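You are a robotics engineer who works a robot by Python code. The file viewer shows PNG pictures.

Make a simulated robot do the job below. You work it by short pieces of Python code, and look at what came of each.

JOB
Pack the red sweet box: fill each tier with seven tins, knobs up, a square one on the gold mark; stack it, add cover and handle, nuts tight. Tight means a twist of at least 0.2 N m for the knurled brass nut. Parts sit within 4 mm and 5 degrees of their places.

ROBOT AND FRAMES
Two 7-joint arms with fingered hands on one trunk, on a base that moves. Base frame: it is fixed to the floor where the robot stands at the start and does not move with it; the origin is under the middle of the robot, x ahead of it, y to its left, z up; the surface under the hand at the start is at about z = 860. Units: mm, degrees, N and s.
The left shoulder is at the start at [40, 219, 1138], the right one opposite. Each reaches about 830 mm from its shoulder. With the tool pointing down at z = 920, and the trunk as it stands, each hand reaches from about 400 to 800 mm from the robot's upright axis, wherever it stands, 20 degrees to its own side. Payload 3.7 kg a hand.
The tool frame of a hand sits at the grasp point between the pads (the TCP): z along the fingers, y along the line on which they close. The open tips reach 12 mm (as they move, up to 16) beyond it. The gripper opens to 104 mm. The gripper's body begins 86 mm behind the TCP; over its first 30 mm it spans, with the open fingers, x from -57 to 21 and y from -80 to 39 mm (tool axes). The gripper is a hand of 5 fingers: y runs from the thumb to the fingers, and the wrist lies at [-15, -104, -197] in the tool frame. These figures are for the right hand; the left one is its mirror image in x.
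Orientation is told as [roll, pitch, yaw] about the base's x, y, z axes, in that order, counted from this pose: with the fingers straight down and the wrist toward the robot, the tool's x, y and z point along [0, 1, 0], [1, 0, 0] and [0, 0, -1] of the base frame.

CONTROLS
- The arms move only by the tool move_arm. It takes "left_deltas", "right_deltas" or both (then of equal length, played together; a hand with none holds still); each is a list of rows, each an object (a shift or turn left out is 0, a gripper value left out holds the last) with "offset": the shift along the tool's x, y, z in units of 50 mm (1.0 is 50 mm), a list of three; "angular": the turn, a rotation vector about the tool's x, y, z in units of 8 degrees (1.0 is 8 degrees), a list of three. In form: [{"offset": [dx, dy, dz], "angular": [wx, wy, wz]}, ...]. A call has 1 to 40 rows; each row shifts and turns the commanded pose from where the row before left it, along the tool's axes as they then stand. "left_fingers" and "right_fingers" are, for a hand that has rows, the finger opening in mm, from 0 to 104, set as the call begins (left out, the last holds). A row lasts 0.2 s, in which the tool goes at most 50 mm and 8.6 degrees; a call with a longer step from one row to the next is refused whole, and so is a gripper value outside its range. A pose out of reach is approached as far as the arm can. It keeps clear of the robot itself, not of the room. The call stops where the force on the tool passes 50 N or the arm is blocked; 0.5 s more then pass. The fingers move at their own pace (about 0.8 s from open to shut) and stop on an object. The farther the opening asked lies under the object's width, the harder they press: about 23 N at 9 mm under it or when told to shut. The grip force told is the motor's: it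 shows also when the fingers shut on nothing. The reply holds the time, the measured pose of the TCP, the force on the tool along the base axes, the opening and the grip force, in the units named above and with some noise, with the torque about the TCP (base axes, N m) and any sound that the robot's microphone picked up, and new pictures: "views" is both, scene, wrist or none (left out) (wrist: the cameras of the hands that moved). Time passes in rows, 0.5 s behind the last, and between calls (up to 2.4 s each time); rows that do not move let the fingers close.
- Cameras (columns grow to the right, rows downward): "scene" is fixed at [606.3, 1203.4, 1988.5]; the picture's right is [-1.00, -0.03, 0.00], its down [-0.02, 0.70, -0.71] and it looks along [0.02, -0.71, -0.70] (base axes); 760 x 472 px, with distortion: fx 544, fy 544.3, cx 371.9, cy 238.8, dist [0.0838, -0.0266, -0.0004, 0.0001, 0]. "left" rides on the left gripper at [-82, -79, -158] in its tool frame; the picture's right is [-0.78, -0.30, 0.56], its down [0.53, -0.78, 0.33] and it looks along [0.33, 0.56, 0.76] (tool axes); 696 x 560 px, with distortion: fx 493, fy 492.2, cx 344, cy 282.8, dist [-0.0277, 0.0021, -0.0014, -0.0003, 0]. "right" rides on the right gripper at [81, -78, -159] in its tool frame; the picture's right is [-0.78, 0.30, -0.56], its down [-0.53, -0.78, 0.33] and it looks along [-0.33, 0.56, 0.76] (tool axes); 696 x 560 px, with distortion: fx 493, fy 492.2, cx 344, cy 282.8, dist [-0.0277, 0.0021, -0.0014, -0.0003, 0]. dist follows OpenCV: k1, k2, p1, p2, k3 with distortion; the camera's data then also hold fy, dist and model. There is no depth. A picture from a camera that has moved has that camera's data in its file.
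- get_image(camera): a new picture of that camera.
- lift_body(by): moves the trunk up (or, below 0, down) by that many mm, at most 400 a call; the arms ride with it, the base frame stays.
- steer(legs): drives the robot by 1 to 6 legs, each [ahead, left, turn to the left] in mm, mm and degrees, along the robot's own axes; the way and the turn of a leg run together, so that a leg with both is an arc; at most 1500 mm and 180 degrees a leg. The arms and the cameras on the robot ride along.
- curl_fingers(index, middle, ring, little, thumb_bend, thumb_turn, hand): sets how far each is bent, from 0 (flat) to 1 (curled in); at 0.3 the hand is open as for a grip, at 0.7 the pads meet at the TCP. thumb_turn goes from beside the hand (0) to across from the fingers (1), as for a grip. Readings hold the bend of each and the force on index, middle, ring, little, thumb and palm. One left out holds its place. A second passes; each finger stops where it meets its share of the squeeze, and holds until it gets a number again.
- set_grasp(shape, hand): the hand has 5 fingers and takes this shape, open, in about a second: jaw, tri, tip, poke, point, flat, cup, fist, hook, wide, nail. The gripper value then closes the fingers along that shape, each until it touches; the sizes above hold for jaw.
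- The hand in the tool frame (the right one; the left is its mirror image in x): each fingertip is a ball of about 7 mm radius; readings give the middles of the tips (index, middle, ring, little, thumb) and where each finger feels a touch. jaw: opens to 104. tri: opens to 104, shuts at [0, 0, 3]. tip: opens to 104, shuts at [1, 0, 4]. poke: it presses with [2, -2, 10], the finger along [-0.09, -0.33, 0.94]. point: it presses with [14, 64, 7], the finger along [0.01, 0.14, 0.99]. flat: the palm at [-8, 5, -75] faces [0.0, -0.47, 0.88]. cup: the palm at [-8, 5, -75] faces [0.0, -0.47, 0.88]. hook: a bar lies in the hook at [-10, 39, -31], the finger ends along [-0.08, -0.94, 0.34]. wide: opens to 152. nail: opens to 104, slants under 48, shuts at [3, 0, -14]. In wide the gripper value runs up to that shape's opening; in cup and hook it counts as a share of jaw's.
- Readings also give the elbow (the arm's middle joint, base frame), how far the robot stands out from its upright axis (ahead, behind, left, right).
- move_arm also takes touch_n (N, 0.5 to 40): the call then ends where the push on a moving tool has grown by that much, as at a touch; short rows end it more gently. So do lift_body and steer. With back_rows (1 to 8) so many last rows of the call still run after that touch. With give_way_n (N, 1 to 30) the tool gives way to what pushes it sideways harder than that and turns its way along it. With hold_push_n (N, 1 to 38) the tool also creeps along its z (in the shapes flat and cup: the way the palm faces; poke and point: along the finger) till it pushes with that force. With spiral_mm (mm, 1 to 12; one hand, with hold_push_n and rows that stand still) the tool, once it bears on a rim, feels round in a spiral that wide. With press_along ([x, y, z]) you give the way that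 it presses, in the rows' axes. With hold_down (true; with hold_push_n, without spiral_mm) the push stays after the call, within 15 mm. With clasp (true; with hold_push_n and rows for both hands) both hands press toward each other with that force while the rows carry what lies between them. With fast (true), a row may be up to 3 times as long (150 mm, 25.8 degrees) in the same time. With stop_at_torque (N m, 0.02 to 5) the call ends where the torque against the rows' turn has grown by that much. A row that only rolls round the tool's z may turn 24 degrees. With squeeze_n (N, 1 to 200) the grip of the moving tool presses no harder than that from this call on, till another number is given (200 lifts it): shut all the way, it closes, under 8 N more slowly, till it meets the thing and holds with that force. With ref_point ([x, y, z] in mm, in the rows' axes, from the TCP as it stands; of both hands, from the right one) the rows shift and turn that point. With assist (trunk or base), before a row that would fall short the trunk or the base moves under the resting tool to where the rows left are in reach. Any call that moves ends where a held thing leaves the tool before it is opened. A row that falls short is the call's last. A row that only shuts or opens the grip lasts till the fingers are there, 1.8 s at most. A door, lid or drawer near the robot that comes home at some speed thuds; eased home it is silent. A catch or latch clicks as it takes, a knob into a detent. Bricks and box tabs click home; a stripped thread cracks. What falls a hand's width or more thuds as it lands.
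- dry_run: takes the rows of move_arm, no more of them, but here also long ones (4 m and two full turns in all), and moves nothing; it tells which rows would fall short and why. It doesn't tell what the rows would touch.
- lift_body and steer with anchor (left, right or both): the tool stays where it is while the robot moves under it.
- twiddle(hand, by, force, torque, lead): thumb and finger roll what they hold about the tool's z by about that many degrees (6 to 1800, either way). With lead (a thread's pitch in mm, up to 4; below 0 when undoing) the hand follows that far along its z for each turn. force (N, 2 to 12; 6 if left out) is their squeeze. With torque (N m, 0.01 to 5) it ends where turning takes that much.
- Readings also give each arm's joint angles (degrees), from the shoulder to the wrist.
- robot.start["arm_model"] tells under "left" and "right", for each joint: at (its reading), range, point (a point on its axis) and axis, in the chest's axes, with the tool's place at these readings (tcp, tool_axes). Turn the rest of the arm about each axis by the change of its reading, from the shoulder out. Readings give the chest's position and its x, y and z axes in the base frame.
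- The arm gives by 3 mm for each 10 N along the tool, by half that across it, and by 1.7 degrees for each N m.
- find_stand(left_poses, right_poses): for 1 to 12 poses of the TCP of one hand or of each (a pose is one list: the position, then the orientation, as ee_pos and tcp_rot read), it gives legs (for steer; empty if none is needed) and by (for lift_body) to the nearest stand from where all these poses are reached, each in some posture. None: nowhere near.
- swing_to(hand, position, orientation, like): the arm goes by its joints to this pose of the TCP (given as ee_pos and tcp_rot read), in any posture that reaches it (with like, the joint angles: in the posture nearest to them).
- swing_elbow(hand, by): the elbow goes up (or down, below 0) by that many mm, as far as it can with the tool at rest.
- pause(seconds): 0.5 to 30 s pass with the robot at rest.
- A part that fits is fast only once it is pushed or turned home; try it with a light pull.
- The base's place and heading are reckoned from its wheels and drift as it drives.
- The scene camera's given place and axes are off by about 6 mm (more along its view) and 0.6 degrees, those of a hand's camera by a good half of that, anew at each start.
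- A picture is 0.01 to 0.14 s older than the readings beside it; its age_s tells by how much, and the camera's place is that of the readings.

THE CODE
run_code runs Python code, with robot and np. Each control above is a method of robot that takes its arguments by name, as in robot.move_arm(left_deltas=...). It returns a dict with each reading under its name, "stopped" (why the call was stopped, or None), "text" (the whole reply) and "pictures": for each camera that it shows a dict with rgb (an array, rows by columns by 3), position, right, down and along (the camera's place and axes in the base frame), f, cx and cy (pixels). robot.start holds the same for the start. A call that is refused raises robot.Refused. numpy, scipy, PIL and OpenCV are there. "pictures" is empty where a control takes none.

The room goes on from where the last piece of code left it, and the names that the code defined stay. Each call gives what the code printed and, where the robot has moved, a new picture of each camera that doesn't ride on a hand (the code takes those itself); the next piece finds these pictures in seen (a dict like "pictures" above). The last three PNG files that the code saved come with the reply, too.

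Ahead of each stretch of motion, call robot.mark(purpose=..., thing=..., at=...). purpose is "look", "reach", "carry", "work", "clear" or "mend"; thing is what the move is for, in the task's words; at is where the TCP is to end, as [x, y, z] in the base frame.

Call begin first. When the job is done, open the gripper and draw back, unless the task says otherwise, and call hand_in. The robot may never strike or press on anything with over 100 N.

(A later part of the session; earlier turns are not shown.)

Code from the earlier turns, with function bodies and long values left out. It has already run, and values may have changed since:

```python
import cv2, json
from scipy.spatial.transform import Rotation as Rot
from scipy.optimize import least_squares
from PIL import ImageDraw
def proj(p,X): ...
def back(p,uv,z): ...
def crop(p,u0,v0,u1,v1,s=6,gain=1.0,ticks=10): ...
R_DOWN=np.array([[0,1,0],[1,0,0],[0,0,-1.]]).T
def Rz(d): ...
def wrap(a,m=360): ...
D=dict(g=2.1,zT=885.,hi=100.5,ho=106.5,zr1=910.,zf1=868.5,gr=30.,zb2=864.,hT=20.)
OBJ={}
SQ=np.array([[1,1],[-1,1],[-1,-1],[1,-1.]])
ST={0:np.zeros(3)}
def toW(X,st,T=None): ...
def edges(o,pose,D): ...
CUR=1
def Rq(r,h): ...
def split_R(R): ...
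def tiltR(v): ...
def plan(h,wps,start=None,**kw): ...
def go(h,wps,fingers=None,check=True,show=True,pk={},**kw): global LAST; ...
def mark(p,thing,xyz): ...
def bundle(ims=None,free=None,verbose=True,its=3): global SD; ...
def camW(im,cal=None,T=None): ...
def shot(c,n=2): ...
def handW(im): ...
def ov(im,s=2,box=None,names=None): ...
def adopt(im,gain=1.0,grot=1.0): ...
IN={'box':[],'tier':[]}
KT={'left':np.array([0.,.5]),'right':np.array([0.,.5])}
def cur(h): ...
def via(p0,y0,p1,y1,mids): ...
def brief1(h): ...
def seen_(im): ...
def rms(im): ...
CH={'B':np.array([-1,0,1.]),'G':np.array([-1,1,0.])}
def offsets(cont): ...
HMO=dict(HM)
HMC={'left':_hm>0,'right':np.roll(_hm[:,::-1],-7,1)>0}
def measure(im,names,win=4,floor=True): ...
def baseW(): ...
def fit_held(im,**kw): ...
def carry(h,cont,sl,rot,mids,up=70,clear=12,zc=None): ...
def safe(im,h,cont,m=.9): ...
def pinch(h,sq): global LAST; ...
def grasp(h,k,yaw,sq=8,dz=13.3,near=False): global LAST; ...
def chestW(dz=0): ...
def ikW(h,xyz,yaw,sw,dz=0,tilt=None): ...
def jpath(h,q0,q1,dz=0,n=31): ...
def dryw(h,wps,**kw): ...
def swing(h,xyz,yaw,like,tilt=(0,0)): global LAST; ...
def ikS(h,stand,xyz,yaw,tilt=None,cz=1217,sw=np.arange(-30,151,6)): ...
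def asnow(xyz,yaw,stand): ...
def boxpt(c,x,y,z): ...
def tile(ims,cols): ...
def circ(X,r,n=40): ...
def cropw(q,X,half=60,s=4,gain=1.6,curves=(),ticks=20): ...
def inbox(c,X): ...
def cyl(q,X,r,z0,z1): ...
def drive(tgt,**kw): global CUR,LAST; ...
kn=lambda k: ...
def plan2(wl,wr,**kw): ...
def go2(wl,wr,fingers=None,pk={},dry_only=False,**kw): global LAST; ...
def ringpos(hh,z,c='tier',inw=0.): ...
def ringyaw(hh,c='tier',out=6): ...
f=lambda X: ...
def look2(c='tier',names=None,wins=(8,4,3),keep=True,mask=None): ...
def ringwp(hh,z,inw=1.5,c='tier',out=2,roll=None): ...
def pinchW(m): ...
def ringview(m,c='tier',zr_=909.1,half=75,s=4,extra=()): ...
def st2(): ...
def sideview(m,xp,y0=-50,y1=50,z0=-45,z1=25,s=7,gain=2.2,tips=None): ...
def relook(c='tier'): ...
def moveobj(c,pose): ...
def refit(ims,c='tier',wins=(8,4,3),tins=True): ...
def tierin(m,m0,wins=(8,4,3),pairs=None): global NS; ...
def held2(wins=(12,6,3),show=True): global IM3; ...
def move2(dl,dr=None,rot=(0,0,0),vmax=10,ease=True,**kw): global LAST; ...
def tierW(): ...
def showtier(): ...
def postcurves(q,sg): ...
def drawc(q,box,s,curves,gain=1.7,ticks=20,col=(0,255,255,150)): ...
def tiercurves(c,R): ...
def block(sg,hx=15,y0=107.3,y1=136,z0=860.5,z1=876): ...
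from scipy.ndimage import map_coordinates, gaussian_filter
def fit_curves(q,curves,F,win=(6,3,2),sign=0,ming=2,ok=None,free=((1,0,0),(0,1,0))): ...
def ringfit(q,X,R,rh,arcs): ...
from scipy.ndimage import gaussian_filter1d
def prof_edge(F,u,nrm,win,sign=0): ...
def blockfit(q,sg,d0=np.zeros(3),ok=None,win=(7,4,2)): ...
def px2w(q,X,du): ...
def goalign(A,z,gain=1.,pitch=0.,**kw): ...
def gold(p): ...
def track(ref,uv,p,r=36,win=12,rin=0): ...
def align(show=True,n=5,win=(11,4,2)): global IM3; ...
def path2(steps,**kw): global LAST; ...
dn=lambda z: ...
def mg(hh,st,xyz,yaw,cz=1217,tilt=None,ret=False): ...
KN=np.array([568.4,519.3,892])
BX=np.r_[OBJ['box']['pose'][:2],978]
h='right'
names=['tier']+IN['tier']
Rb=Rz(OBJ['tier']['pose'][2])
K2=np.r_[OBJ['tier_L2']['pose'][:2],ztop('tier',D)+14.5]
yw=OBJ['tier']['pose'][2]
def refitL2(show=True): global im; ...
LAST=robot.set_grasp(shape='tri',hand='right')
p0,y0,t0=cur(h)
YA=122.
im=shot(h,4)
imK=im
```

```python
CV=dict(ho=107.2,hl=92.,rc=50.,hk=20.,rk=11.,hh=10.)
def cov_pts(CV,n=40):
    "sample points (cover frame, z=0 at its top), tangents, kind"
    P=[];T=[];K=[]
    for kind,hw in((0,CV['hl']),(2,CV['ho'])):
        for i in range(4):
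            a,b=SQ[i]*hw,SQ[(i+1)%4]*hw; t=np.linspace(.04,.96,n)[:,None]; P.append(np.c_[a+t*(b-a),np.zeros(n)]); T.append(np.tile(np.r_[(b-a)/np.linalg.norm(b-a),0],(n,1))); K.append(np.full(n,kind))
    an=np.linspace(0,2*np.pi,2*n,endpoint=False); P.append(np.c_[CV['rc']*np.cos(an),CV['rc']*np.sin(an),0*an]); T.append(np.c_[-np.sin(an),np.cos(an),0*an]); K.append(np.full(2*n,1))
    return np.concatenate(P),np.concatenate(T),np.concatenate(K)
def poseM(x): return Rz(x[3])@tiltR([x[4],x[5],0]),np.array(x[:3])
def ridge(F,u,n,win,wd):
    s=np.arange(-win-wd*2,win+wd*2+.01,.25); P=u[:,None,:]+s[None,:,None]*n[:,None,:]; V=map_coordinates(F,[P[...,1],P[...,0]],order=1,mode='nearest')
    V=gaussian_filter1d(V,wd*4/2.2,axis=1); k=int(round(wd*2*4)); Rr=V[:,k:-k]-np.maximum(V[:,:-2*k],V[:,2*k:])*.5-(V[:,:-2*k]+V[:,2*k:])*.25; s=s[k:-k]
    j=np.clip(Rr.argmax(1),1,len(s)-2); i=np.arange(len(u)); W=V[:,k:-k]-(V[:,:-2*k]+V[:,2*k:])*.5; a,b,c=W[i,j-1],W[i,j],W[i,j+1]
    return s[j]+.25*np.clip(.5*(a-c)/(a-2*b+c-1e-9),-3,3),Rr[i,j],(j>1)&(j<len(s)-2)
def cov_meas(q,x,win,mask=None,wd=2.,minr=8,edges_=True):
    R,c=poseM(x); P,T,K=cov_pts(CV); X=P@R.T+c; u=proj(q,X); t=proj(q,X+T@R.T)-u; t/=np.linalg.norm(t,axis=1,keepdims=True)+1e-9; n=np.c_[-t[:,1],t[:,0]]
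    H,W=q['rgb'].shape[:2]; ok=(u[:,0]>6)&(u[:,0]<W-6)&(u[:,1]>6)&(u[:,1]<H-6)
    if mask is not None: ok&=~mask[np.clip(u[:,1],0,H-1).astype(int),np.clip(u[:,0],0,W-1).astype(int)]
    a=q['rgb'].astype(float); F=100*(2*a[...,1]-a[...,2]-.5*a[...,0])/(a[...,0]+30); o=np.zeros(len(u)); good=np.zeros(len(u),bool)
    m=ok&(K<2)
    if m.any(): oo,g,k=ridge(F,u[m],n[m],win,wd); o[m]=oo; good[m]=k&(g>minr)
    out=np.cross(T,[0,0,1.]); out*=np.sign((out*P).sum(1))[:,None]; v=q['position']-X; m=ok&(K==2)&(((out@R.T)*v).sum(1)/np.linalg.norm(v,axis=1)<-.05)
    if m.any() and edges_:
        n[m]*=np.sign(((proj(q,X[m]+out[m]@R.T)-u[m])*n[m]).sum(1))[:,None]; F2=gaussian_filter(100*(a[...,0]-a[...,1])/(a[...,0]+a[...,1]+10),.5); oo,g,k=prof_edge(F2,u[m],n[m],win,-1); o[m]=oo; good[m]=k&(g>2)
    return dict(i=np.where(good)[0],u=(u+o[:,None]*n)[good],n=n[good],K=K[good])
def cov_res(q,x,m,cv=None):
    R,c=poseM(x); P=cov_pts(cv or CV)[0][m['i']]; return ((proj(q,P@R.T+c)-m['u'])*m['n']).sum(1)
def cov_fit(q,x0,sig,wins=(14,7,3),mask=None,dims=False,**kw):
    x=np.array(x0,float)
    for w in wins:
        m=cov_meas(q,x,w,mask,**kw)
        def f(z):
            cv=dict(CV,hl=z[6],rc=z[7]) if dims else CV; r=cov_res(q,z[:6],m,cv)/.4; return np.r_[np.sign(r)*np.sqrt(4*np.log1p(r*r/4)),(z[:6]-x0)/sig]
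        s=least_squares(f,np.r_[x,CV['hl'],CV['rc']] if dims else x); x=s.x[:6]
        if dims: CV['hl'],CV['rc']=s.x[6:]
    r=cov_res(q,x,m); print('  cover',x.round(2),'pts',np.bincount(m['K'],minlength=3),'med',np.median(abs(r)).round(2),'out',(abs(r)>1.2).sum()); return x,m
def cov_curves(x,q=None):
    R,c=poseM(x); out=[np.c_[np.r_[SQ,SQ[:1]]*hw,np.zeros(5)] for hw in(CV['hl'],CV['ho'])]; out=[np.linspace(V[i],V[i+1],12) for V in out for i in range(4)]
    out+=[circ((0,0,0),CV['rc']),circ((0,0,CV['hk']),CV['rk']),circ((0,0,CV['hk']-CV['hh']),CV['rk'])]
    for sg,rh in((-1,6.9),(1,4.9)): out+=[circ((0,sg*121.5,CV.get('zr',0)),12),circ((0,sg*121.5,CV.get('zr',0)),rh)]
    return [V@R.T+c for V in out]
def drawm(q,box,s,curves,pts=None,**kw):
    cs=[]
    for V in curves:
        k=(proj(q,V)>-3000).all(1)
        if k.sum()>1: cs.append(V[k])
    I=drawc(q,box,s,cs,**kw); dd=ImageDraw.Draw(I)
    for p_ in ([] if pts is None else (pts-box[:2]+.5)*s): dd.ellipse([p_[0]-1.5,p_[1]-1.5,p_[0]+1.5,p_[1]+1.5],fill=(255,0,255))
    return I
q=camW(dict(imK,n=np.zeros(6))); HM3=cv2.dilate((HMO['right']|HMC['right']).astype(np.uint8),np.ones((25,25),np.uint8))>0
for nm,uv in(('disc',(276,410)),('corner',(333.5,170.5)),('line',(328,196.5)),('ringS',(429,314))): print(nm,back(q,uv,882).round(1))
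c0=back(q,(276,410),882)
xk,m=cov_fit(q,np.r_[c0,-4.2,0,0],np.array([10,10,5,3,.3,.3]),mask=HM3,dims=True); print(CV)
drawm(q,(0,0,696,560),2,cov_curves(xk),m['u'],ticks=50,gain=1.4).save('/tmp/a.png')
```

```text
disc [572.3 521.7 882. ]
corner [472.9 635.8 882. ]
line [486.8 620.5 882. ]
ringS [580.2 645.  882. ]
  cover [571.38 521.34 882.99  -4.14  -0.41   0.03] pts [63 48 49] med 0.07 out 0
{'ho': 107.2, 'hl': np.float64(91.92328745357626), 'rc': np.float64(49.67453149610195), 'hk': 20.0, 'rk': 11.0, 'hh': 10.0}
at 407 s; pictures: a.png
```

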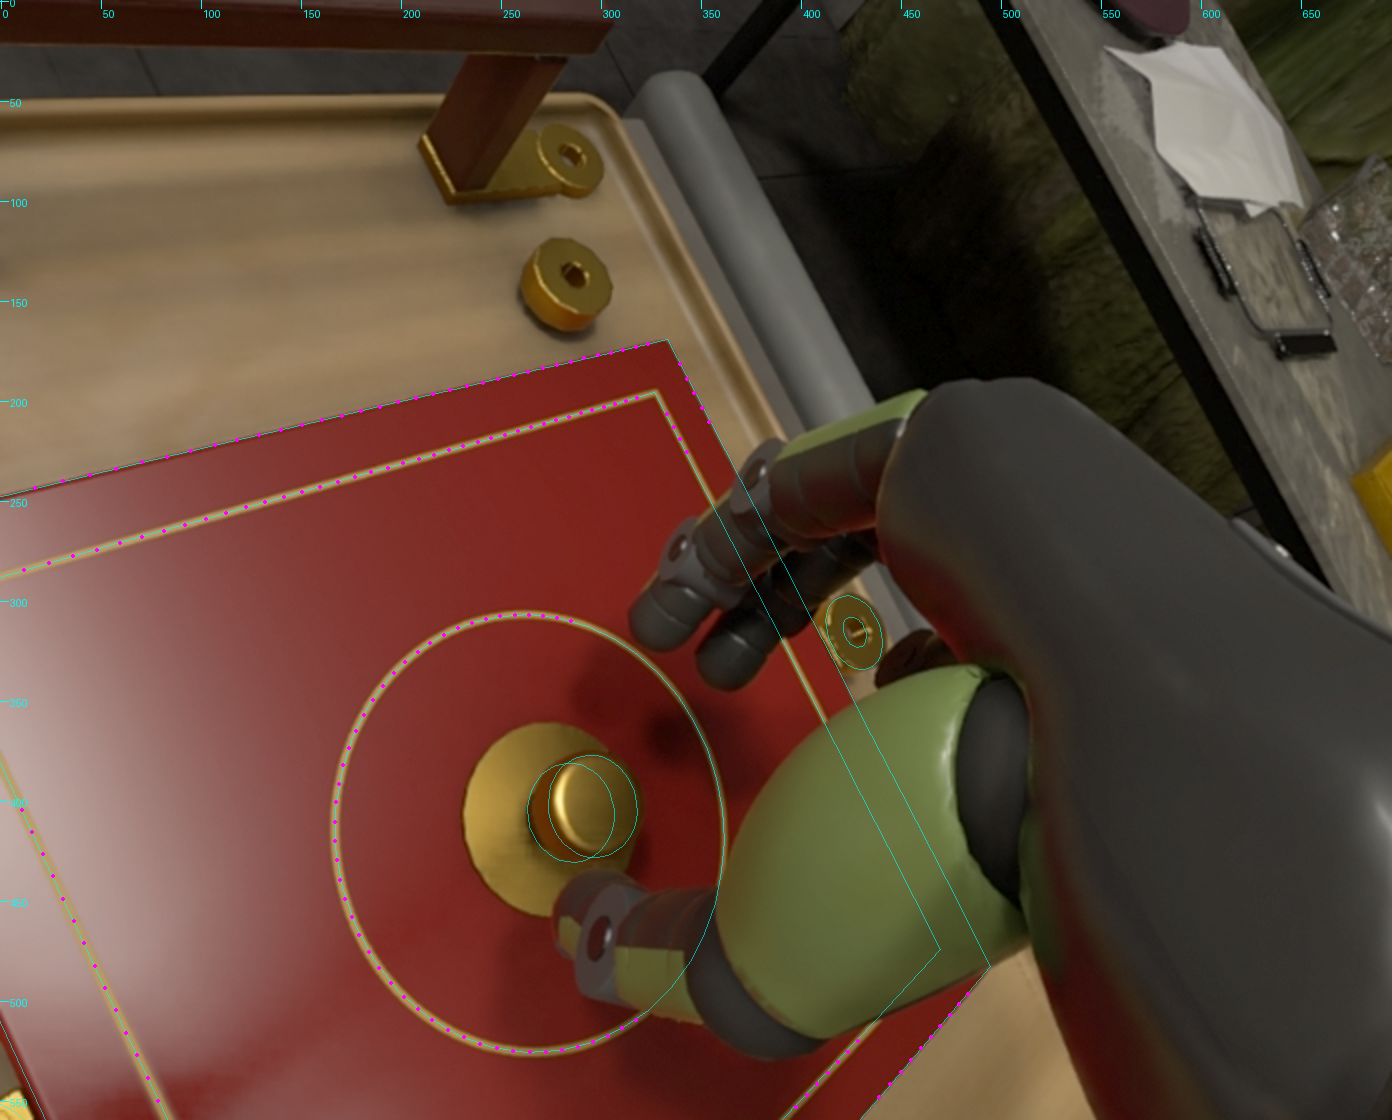

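```python
CV.update(hk=22.,rk=11.3,hh=11.,zr=.5)
def rawq(m): return camW(dict(m,n=np.zeros(6)))
def rawhand(m): return handW(dict(m,n=np.zeros(6)))
def toreal(hh,m,gain=.7):
    "commanded pose <- pose seen from the camera's readings"
    adopt(dict(m,n=np.zeros(6)),gain=gain)
toreal(h,imK); Rk=Rz(YA)@R_DOWN; tgt=np.r_[xk[:2]-(Rk@np.r_[KT[h],0])[:2],xk[2]+14.2]
go(h,[(tgt+[0,0,16],YA),(tgt,YA)],pk=dict(vmax=12,rad=8),fingers=38,touch_n=3,show=False); brief1(h)
im=shot(h,3); q=rawq(im); xk2,m=cov_fit(q,xk,np.array([5,5,5,2,.3,.3]),wins=(8,4,3),mask=HM3); p,R=rawhand(im); print('knob in tool',(R.T@(xk2[:3]-p)).round(1),LAST['right_fingertips'])
drawm(q,(200,250,460,520),4,cov_curves(xk2),m['u'],ticks=50,gain=1.4).save('/tmp/a.png')
```

```text
adopt [-2.1  0.7 -3.7] [-0.17 -0.29 -0.11] vs reading [-0.8  1.  -1. ] n [0. 0. 0.]
 t 408.8  F [0.1, 0.0, 0.3] op 37.9 ff [0.0, 0.0, 0.0, 0.0, 0.1, 0.0] q [63, 7, -56, 48, 86, -85, -79] el [418, 244, 1096] []
  cover [571.81 521.14 884.37  -4.06  -0.21  -0.16] pts [67 42 44] med 0.09 out 0
knob in tool [ 0.3  2.8 13.8] [[8.9, 25.7, 3.6], [-8.2, 26.9, 4.3], [-24.5, -7.6, -55.5], [-36.5, -7.9, -61.4], [0.5, -27.1, 3.4]]
at 409 s; pictures: scene, a.png
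```

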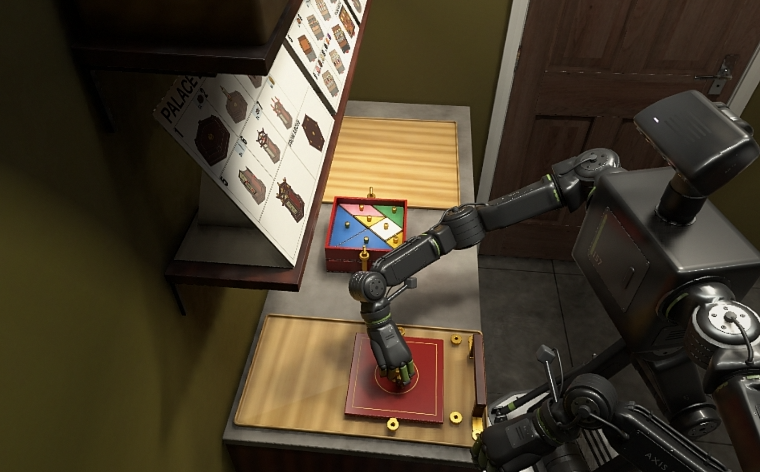

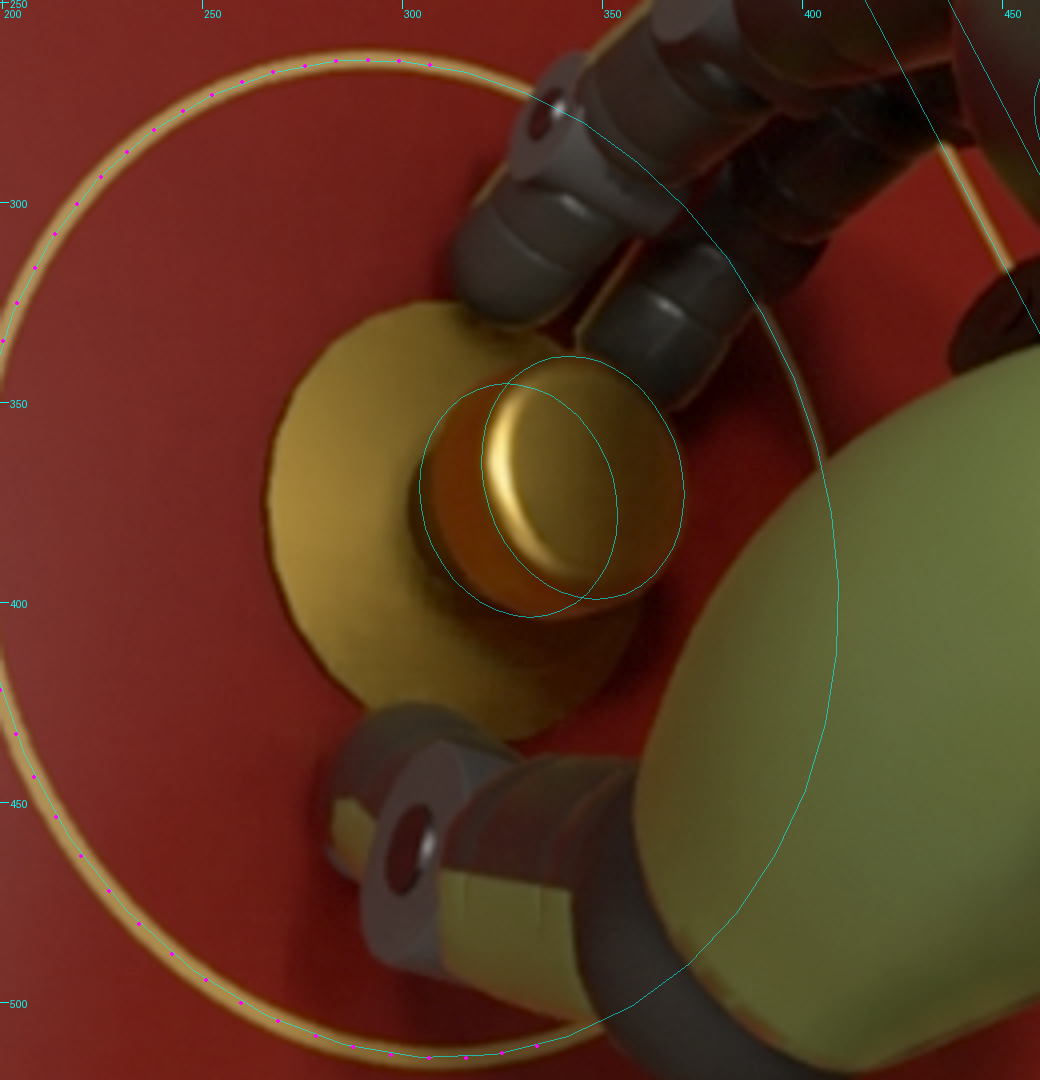

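```python
p0,y0,t0=cur(h); go(h,[(p0+Rk@[.3,2,.6],y0,t0)],pk=dict(ease=False),show=False)
LAST=robot.move_arm(right_deltas=[{}]*7,right_fingers=0,squeeze_n=16); st2()
def covin(x0,wins=(10,5,3),n=3,show=True):
    global im,xk2,CH
    im=shot(h,n); q=rawq(im); xk2,m=cov_fit(q,x0,np.array([8,8,8,6,4,4]),wins=wins,mask=HM3); p,R=rawhand(im); Rc,c=poseM(xk2); CH=(R.T@(c-p),R.T@Rc)
    print('  knob in tool',CH[0].round(1),'tilt in tool',np.degrees(CH[1][:2,2]).round(1),'yaw',round(np.degrees(np.arctan2(CH[1][1,0],CH[1][0,0])),2))
    if show: drawm(q,(100,100,600,560),2,cov_curves(xk2),m['u'],ticks=50,gain=1.4).save('/tmp/a.png')
def covpred():
    p,R=toW(LAST[h+'_ee_pos'],CUR),Rz(ST[CUR][2])@Rq(LAST,h); Rc=R@CH[1]; c=p+R@CH[0]; y=np.degrees(np.arctan2(Rc[1,0],Rc[0,0])); t=np.degrees(Rot.from_matrix(Rz(-y)@Rc).as_rotvec()); return np.r_[c,y,t[:2]]
covin(xk2)
```

```text
t 412.0 stopped None []
  left F [0.13, 0.08, -0.15] M [0.03, -0.01, 0.0] op 42.7 grip 0.1 ff [0.0, 0.1, 0.1, 0.1, 0.0, 0.0] tips [-0.3, 27.0, 4.2] [-0.4, -28.7, 3.4] touch None
  right F [-0.62, 0.78, 2.56] M [0.07, 0.05, -0.05] op 7.7 grip 15.8 ff [11.2, 8.0, 0.0, 0.0, 15.4, 0.0] tips [9.0, 8.6, 4.3] [-0.2, -17.6, 3.7] touch [[7.9, 4.7, 6.9], [-4.7, 4.9, 3.0], None, None, [1.3, -12.6, 2.4]]
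  cover [571.86 518.24 884.09  -4.02  -0.26  -2.69] pts [58 44 40] med 0.11 out 0
  knob in tool [ 0.5 -3.1 14.9] tilt in tool [2.2 2.1] yaw -143.97
at 412 s; pictures: scene, a.png
```

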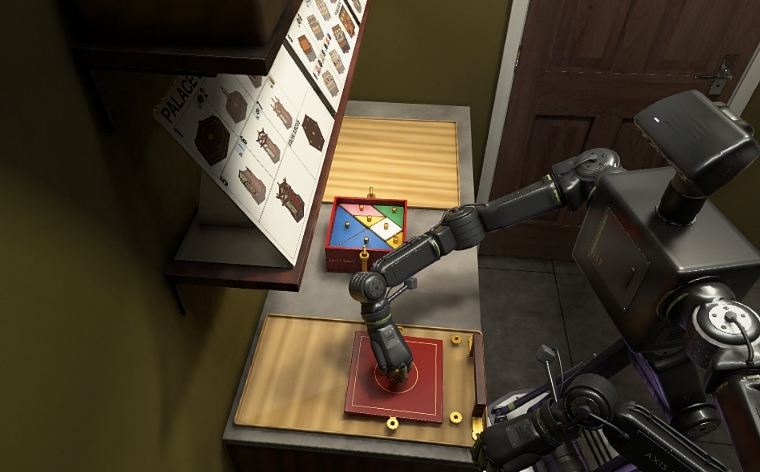

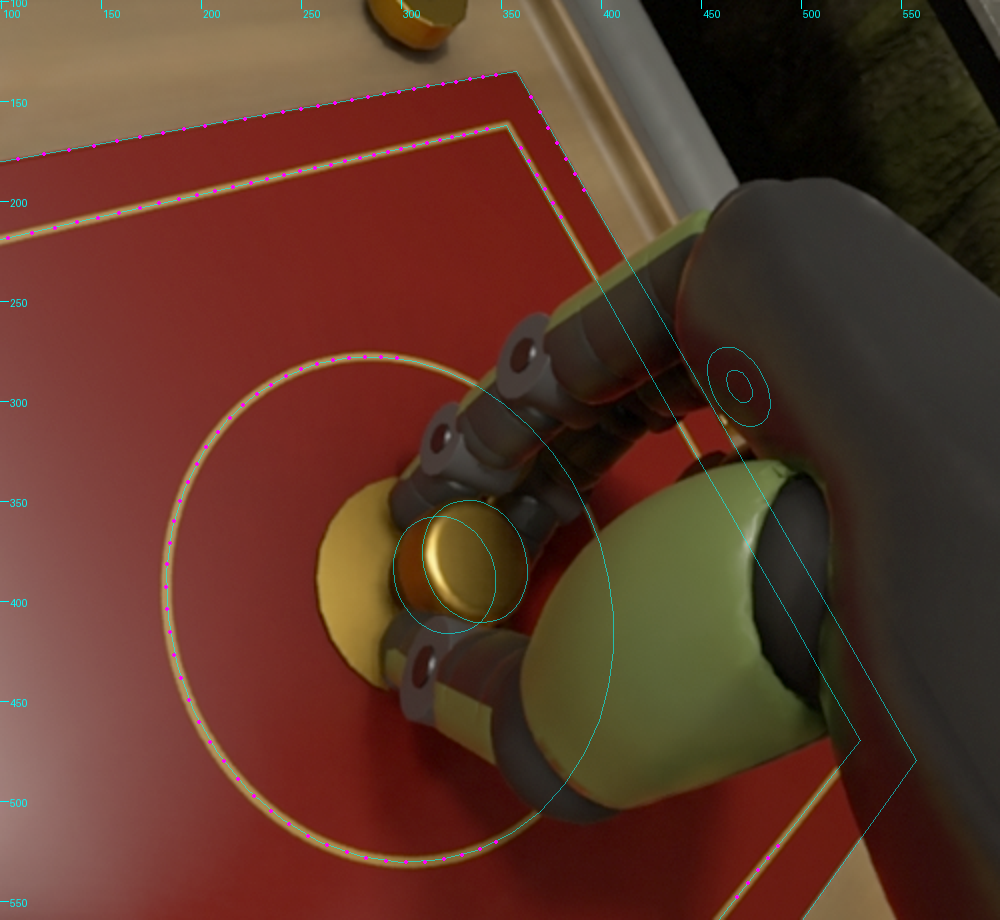

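```python
import inspect
print(CV); print(xk2); print(CH); print(cur('right'))
```

```text
{'ho': 107.2, 'hl': np.float64(91.92328745357626), 'rc': np.float64(49.67453149610195), 'hk': 22.0, 'rk': 11.3, 'hh': 11.0, 'zr': 0.5}
[571.86068206 518.23549563 884.08664596  -4.02092018  -0.25582953
  -2.69132742]
(array([ 0.51711057, -3.06595724, 14.86829356]), array([[-0.80757714, -0.58849662,  0.03861213],
       [-0.58738951,  0.80846937,  0.03675392],
       [-0.05284628,  0.00700127, -0.99857812]]))
(array([569.64327167, 522.61466484, 896.58757235]), np.float64(121.99999999999999), array([0., 0., 0.]))
at 412 s; pictures: none, as the robot has not moved
```

```python
mark('carry','cover',[648.7,84.8,979])
p,y,t=cur(h)
r=go(h,[(p+[0,0,22],y,t)],pk=dict(vmax=30),show=False)
st2()
covin(covpred())
```

```text
t 412.8 stopped None []
  left F [-0.2, -0.3, 0.0] M [-0.02, 0.0, 0.0] op 42.7 grip 0.0 ff [0.1, 0.0, 0.1, 0.1, 0.0, 0.0] tips [-0.3, 27.0, 4.2] [-0.4, -28.7, 3.4] touch None
  right F [0.2, -0.5, -3.4] M [0.0, 0.0, -0.03] op 7.5 grip 15.9 ff [9.5, 7.0, 0.0, 0.0, 14.9, 0.0] tips [9.0, 8.6, 4.3] [-0.2, -17.6, 3.7] touch [[7.9, 4.9, 3.7], [-6.5, 4.3, 2.8], None, None, [1.3, -12.7, 1.5]]
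  cover [574.78 516.62 905.59  -2.23  -1.75  -2.76] pts [57 45 40] med 0.13 out 1
  knob in tool [ 0.5 -3.  15.1] tilt in tool [1.5 3.1] yaw -145.76
at 413 s; pictures: scene, a.png
```

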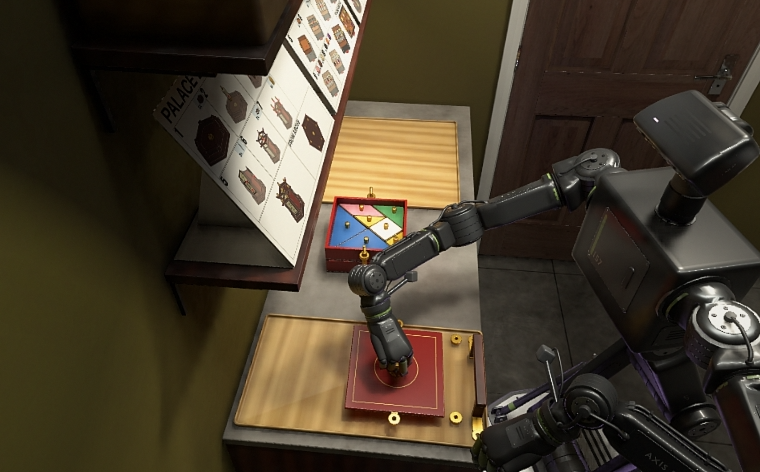

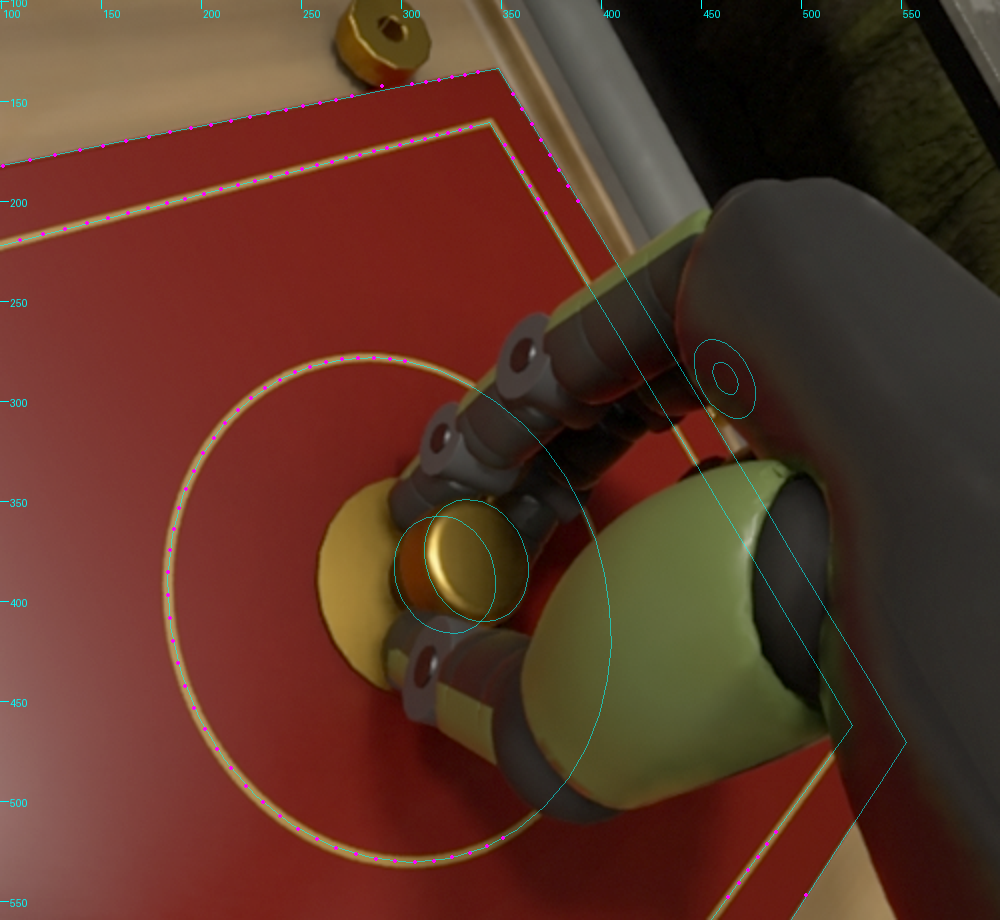

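```python
def covgoal(c,yaw,near,tilt=(0,0)):
    Rc=Rz(yaw)@tiltR([tilt[0],tilt[1],0]); R=Rc@CH[1].T; p=np.array(c,float)-R@CH[0]; y,t=split_R(R); return p,near+wrap(y-near),t
bx=OBJ['box']['pose']; print(bx)
gA=covgoal([bx[0]-75,bx[1]+55,1034],bx[2]-180,-56); gB=covgoal([bx[0],bx[1],1005],bx[2]-180,-56); gC=covgoal([bx[0],bx[1],965],bx[2]-180,-56)
print(gA,gB,gC)
p,y,t=cur(h)
W1=[([568,505,1000],112,t),([562,370,1049],45,gA[2]*.5),gA]
rows=dryw(h,W1,vmax=150,wmax=40)
rows=dryw(h,W1+[(gB[0]+[0,0,25],gB[1],gB[2]),gC],vmax=200,wmax=42)
```

```text
[648.90899438  84.79619621  -2.41961926]
(array([ 574.35048921,  137.47063353, 1049.24336316]), np.float64(-58.1333130896065), array([ 1.50690481, -3.08174174, -0.        ])) (array([ 649.35048921,   82.47063353, 1020.24336316]), np.float64(-58.1333130896065), array([ 1.50690481, -3.08174174, -0.        ])) (array([649.35048921,  82.47063353, 980.24336316]), np.float64(-58.1333130896065), array([ 1.50690481, -3.08174174, -0.        ]))
6 every row is in reach | right fingertips at the last pose, as now bent (base frame): [[605.0, 119.0, 1046.0], [589.0, 111.0, 1046.0], [565.0, 115.0, 1114.0], [555.0, 109.0, 1119.0], [584.0, 137.0, 1046.0]]
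7 every row is in reach | right fingertips at the last pose, as now bent (base frame): [[679.0, 64.0, 976.0], [663.0, 55.0, 977.0], [640.0, 59.0, 1045.0], [629.0, 53.0, 1049.0], [658.0, 81.0, 977.0]]
at 413 s; pictures: scene
```

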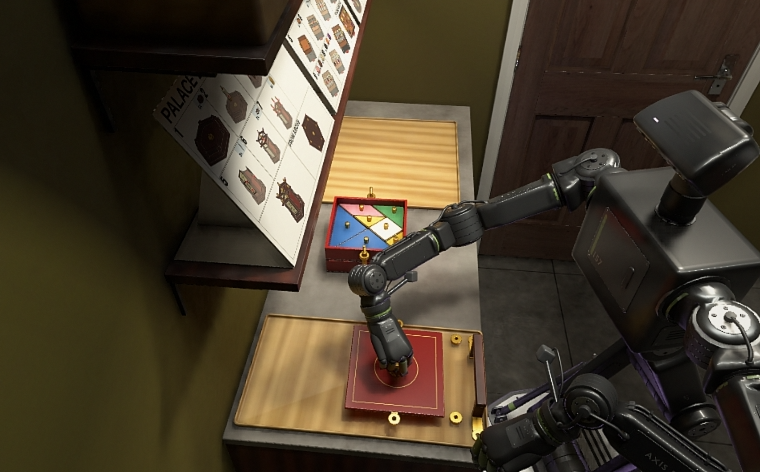

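```python
rows=dryw(h,W1,vmax=24,wmax=6.5)
rr,poses=plan(h,W1,vmax=24,wmax=6.5)
for (pp,RR) in poses:
    pw=toW(pp,CUR); Rw=Rz(ST[CUR][2])@RR; Rc=Rw@CH[1]; c=pw+Rw@CH[0]
    cs=np.array([[sx*107.2,sy*107.2,-20] for sx in(-1,1) for sy in(-1,1)])@Rc.T+c
    print(pw.round(0),round(split_R(Rw)[0]),'low corner',cs[:,2].min().round(0),'ymin',cs[:,1].min().round(0),'xmin',cs[:,0].min().round(0))
```

```text
31 every row is in reach | right fingertips at the last pose, as now bent (base frame): [[604.0, 119.0, 1045.0], [588.0, 111.0, 1046.0], [565.0, 115.0, 1114.0], [554.0, 109.0, 1118.0], [583.0, 137.0, 1046.0]]
[569. 520. 930.] 121 low corner 886.0 ymin 403.0 xmin 458.0
[569. 515. 953.] 118 low corner 909.0 ymin 393.0 xmin 452.0
[568. 509. 975.] 114 low corner 931.0 ymin 382.0 xmin 446.0
[568. 498. 993.] 108 low corner 950.0 ymin 362.0 xmin 437.0
[ 567.  485. 1004.] 102 low corner 961.0 ymin 342.0 xmin 428.0
[ 567.  472. 1011.] 96 low corner 968.0 ymin 323.0 xmin 422.0
[ 566.  460. 1016.] 90 low corner 974.0 ymin 307.0 xmin 417.0
[ 565.  447. 1021.] 83 low corner 979.0 ymin 292.0 xmin 414.0
[ 565.  434. 1026.] 77 low corner 984.0 ymin 280.0 xmin 412.0
[ 564.  422. 1030.] 71 low corner 989.0 ymin 269.0 xmin 413.0
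[ 564.  409. 1035.] 64 low corner 994.0 ymin 260.0 xmin 416.0
[ 563.  396. 1039.] 58 low corner 999.0 ymin 252.0 xmin 420.0
[ 563.  383. 1042.] 52 low corner 1002.0 ymin 246.0 xmin 426.0
[ 563.  370. 1045.] 45 low corner 1005.0 ymin 242.0 xmin 435.0
[ 563.  356. 1047.] 39 low corner 1008.0 ymin 239.0 xmin 445.0
[ 564.  342. 1048.] 33 low corner 1009.0 ymin 231.0 xmin 451.0
[ 564.  328. 1049.] 26 low corner 1010.0 ymin 206.0 xmin 441.0
[ 565.  314. 1049.] 20 low corner 1011.0 ymin 183.0 xmin 432.0
[ 566.  300. 1049.] 14 low corner 1011.0 ymin 162.0 xmin 425.0
[ 566.  285. 1049.] 8 low corner 1011.0 ymin 142.0 xmin 420.0
[ 567.  271. 1049.] 1 low corner 1011.0 ymin 123.0 xmin 416.0
[ 568.  257. 1049.] -5 low corner 1012.0 ymin 107.0 xmin 415.0
[ 569.  243. 1049.] -11 low corner 1012.0 ymin 92.0 xmin 415.0
[ 570.  229. 1049.] -18 low corner 1012.0 ymin 80.0 xmin 417.0
[ 570.  214. 1049.] -24 low corner 1012.0 ymin 68.0 xmin 421.0
[ 571.  200. 1049.] -30 low corner 1013.0 ymin 59.0 xmin 426.0
[ 572.  186. 1049.] -37 low corner 1013.0 ymin 52.0 xmin 434.0
[ 573.  172. 1049.] -43 low corner 1013.0 ymin 46.0 xmin 443.0
[ 573.  157. 1049.] -49 low corner 1014.0 ymin 41.0 xmin 454.0
[ 574.  143. 1049.] -56 low corner 1014.0 ymin 38.0 xmin 466.0
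[ 574.  137. 1049.] -58 low corner 1014.0 ymin 28.0 xmin 462.0
at 413 s; pictures: scene
```

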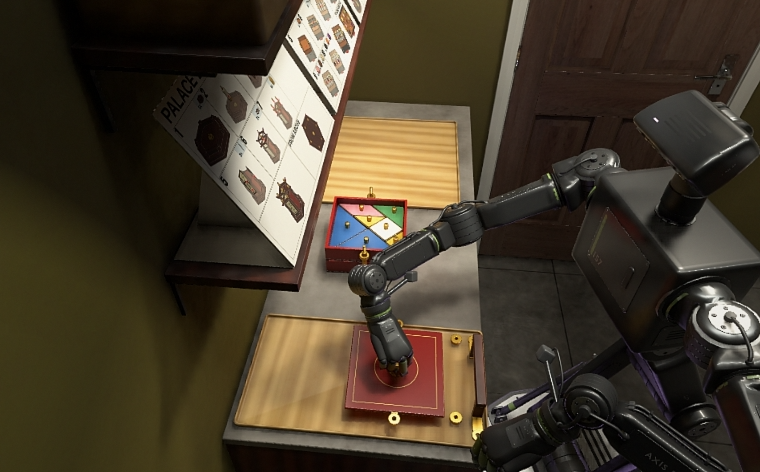

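```python
imS0=shot('scene',10)
r=go(h,W1,pk=dict(vmax=24,wmax=6.5),show=False)
brief1(h); st2()
covin(covpred(),show=False); imA=im
q=rawq(im)
drawm(q,(0,0,696,560),1.5,cov_curves(xk2)+postcurves(q,-1),None,ticks=50,gain=1.3).save('/tmp/a.png')
```

```text
t 420.1  F [0.1, 0.0, -2.9] op 7.4 ff [10.8, 7.0, 0.0, 0.1, 14.4, 0.0] q [75, 61, -69, 113, 47, -116, 108] el [342, -23, 1191] []
t 420.1 stopped None []
  left F [0.7, 0.0, 0.8] M [0.04, -0.05, 0.01] op 42.7 grip 0.0 ff [0.1, 0.0, 0.0, 0.0, 0.1, 0.1] tips [-0.3, 27.0, 4.2] [-0.4, -28.7, 3.4] touch None
  right F [0.1, 0.0, -2.9] M [0.0, -0.01, 0.01] op 7.4 grip 16.1 ff [10.8, 7.0, 0.0, 0.1, 14.4, 0.0] tips [8.9, 8.2, 3.8] [-0.9, -16.0, 2.9] touch [[7.5, 5.7, 3.1], [-5.1, 4.1, 3.5], None, None, [1.0, -12.9, 1.6]]
  cover [ 578.35  138.83 1033.94  177.23   -0.24    1.13] pts [59 44 40] med 0.17 out 1
  knob in tool [ 0.9 -3.  15. ] tilt in tool [0.4 2.7] yaw -145.03
Traceback (most recent call last):
  File "code221", line 6, in <module>
    drawm(q,(0,0,696,560),1.5,cov_curves(xk2)+postcurves(q,-1),None,ticks=50,gain=1.3).save('/tmp/a.png')
    ~~~~~^^^^^^^^^^^^^^^^^^^^^^^^^^^^^^^^^^^^^^^^^^^^^^^^^^^^^^^^^^^^^^^^^^^^^^^^^^^^^
  File "code214", line 48, in drawm
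    I=drawc(q,box,s,cs,**kw); dd=ImageDraw.Draw(I)
  File "code188", line 3, in drawc
    I=crop(q,*box,s,gain,ticks=ticks); d=ImageDraw.Draw(I,'RGBA')
  File "code2", line 55, in crop
    im=Image.fromarray(a).resize(((u1-u0)*s,(v1-v0)*s),Image.BICUBIC)
TypeError: 'float' object cannot be interpreted as an integer
at 420 s; pictures: scene
```

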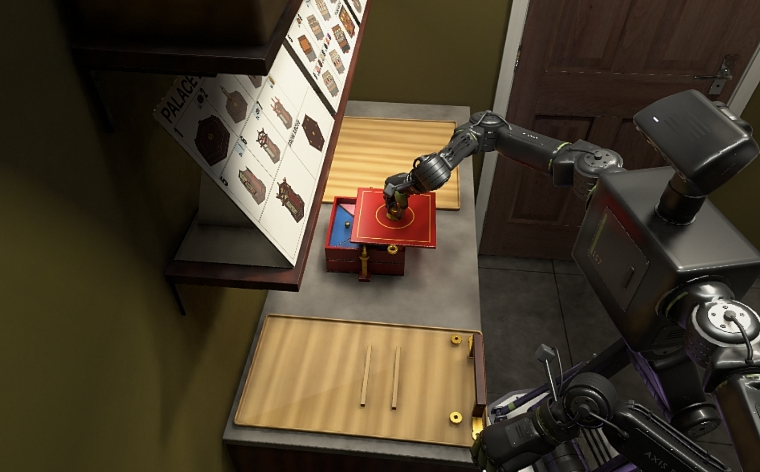

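```python
q=rawq(imA)
E=edges(OBJ[[k for k in OBJ if OBJ[k]['t']=='box' and k!='box'][0]],OBJ['box']['pose'],D) if 0 else None
print({k:(o['t'],o.get('on'),np.round(o['pose'],1).tolist()) for k,o in OBJ.items()}); print(IN); print(D)
drawc(q,(0,0,696,560),2,cov_curves(xk2)+postcurves(q,-1),ticks=50,gain=1.3).save('/tmp/a.png')
```

```text
{'Y1': ('Y', 'tray', [758.5, -138.3, -3.3]), 'Y2': ('Y', 'tray', [654.1, -132.4, -3.2]), 'Y3': ('Y', 'tray', [534.4, -125.3, -3.3]), 'Pf': ('P', 'tray', [723.0, -231.5, -3.3]), 'Gf': ('G', 'tray', [724.0, -304.5, -3.2]), 'W1': ('W', 'tray', [590.5, -191.8, -3.3]), 'W2': ('W', 'tray', [584.9, -286.6, -3.2]), 'Pn': ('P', 'tray', [453.5, -215.7, -3.4]), 'Gn': ('G', 'tray', [444.5, -288.5, -3.2]), 'Bn1': ('B', 'tray', [464.2, -384.8, -3.1]), 'Bf1': ('B', 'tray', [693.6, -397.7, -3.2]), 'Y4': ('Y', 'tray', [429.2, -119.2, -3.1]), 'Bf2': ('B', 'tray', [686.6, -512.5, -3.2]), 'Bn2': ('B', 'tray', [457.7, -499.6, -3.2]), 'box': ('box', 'table', [648.9, 84.8, -2.4]), 'tier': ('box', 'tray2', [648.9, 84.8, -2.4]), 'box_P': ('P', 'box', [672.5, 8.5, -3.3]), 'tier_L1': ('B', 'tier', [652.2, 143.1, -3.6]), 'tier_P': ('P', 'tier', [671.5, 8.2, -3.2]), 'tier_M': ('G', 'tier', [575.9, 15.9, -47.5]), 'tier_Sq': ('W', 'tier', [598.2, 84.7, 42.5]), 'tier_S1': ('Y', 'tier', [572.9, 139.6, 87.5]), 'tier_S2': ('Y', 'tier', [646.5, 54.2, 177.3]), 'box_L2': ('B', 'box', [708.6, 82.7, -92.5]), 'box_L1': ('B', 'box', [651.7, 141.7, -2.2]), 'Gf2': ('G', 'tray', [720.4, -269.2, -9.9]), 'box_M': ('G', 'box', [575.9, 16.4, -47.1]), 'W3': ('W', 'tray', [583.4, -293.0, -7.6]), 'box_Sq': ('W', 'box', [597.1, 86.8, -46.7]), 'box_S2': ('Y', 'box', [648.0, 57.3, 176.2]), 'box_S1': ('Y', 'box', [570.0, 137.7, 87.6]), 'tier_L2': ('B', 'tier', [707.6, 84.1, -93.6])}
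{'box': ['box_P', 'box_L2', 'box_L1', 'box_M', 'box_Sq', 'box_S2', 'box_S1'], 'tier': ['tier_L2', 'tier_S2', 'tier_S1', 'tier_Sq', 'tier_M', 'tier_P', 'tier_L1']}
{'g': 2.315495105467315, 'zT': 885.5046819884496, 'hi': 100.41110872513988, 'ho': 107.2965169694926, 'zr1': 909.5117302475661, 'zf1': 868.0995519244897, 'gr': 30.037807347848496, 'zb2': 909.5117302475661, 'hT': 20.56916427144225, 'z0': 860.8272935008614}
at 420 s; pictures: a.png
```

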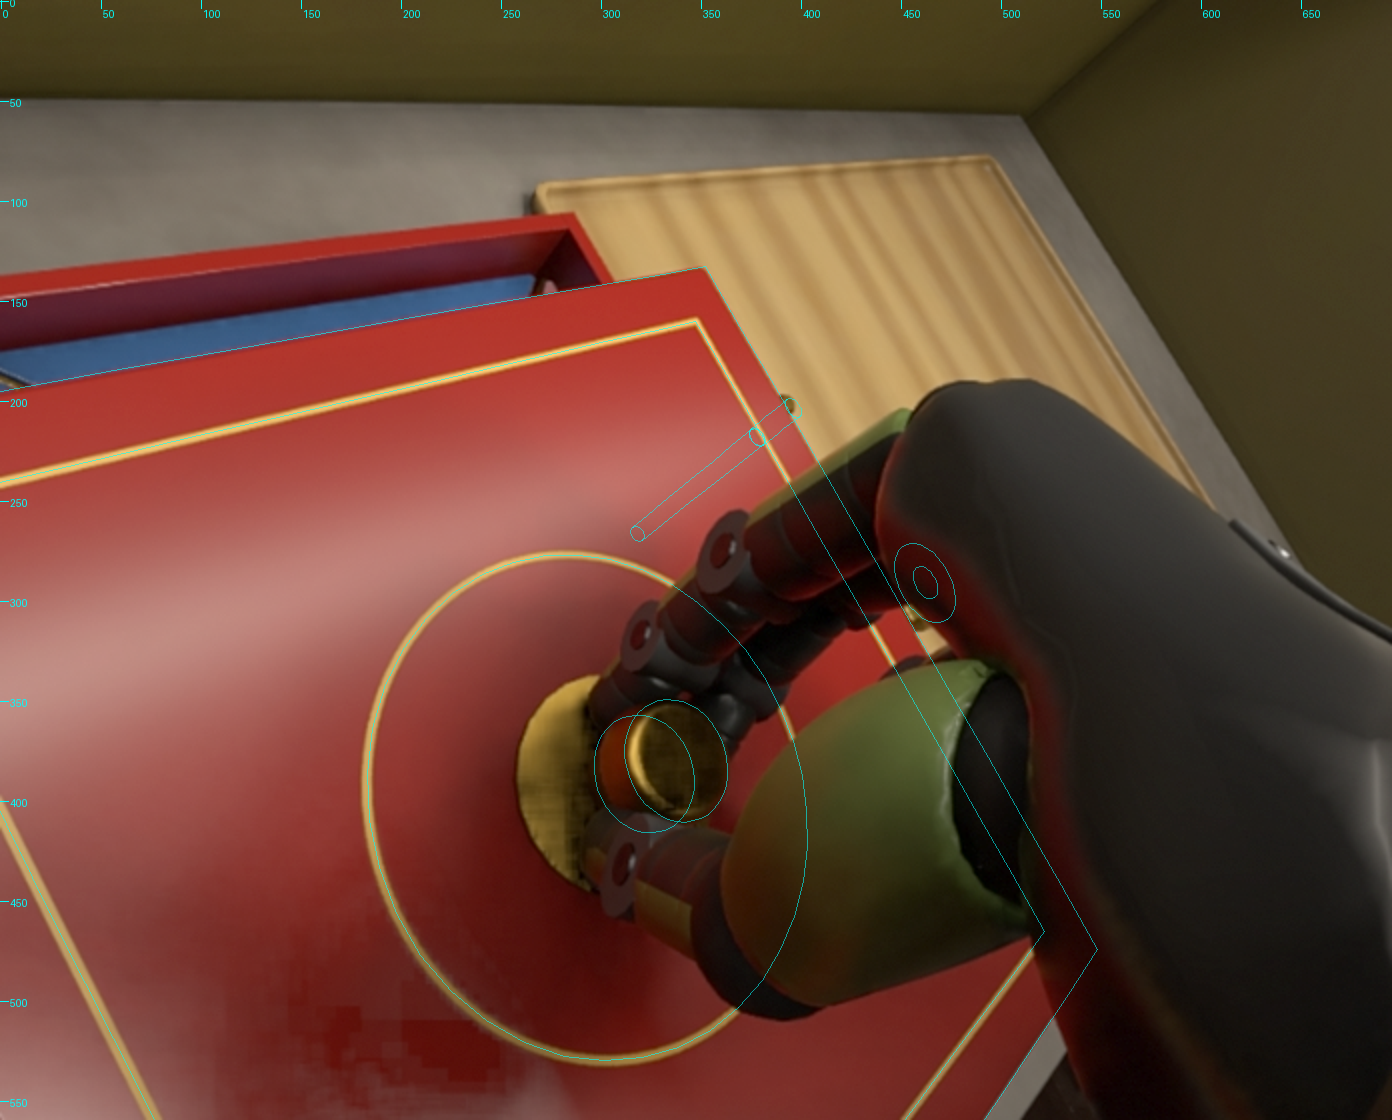

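```python
def rimcurves(z=958.2):
    out=[]
    for hw in (D['ho'],D['hi']):
        V=np.array([boxpt('box',x*hw,y*hw,z) for x,y in [(1,1),(1,-1),(-1,-1),(-1,1),(1,1)]])
        out+=[np.linspace(V[i],V[i+1],30) for i in range(4)]
    return out
imA=shot(h,10); q=rawq(imA)
a=drawc(q,(370,180,420,225),14,postcurves(q,-1),ticks=10,gain=1.3)
b=crop(q,370,180,420,225,14,1.3,ticks=10)
tile([a,b],2).save('/tmp/a.png')
drawc(q,(0,80,330,200),4,rimcurves(),ticks=20,gain=1.3).save('/tmp/b.png')
```

```text
at 420 s; pictures: a.png, b.png
```

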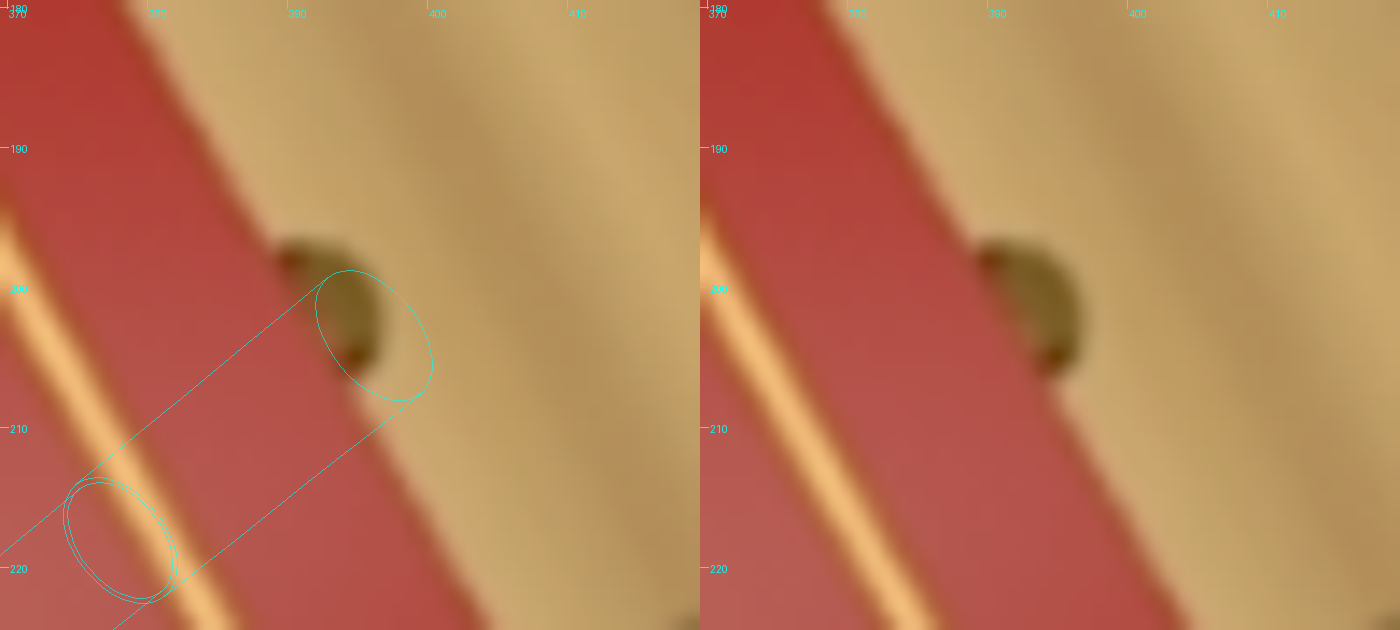

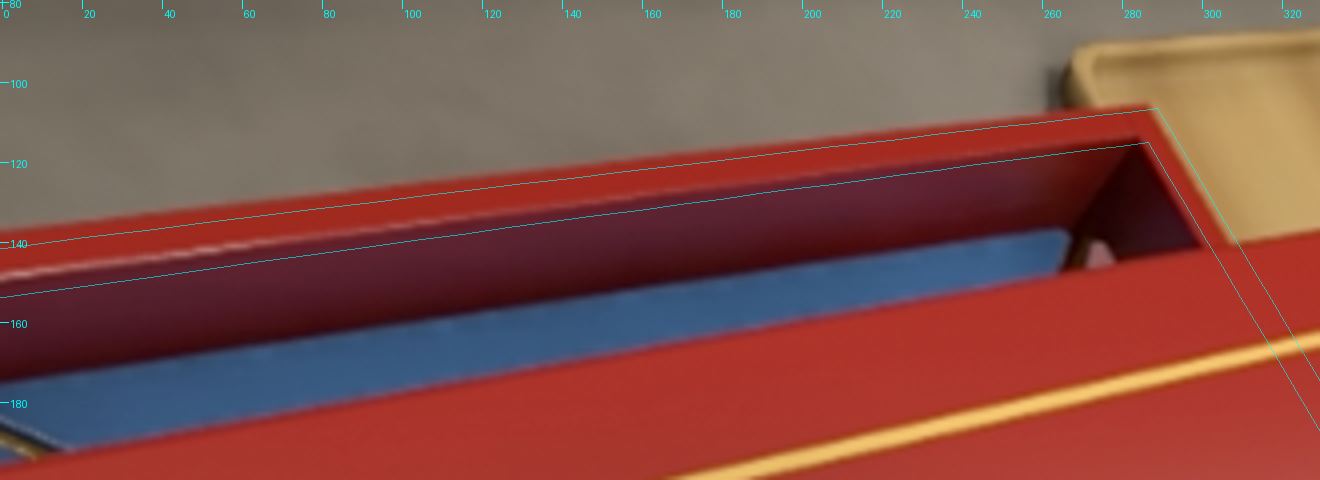

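```python
imSA=shot('scene',12); qs=camW(imSA); qs0=camW(imS0)
a=drawc(qs0,(320,180,420,290),7,rimcurves()+postcurves(qs0,1)+postcurves(qs0,-1),ticks=10,gain=1.3)
b=drawc(qs,(340,180,440,290),7,cov_curves(xk2)+postcurves(qs,1),ticks=10,gain=1.3)
tile([a,b],2).save('/tmp/a.png')
```

```text
at 420 s; pictures: a.png
```

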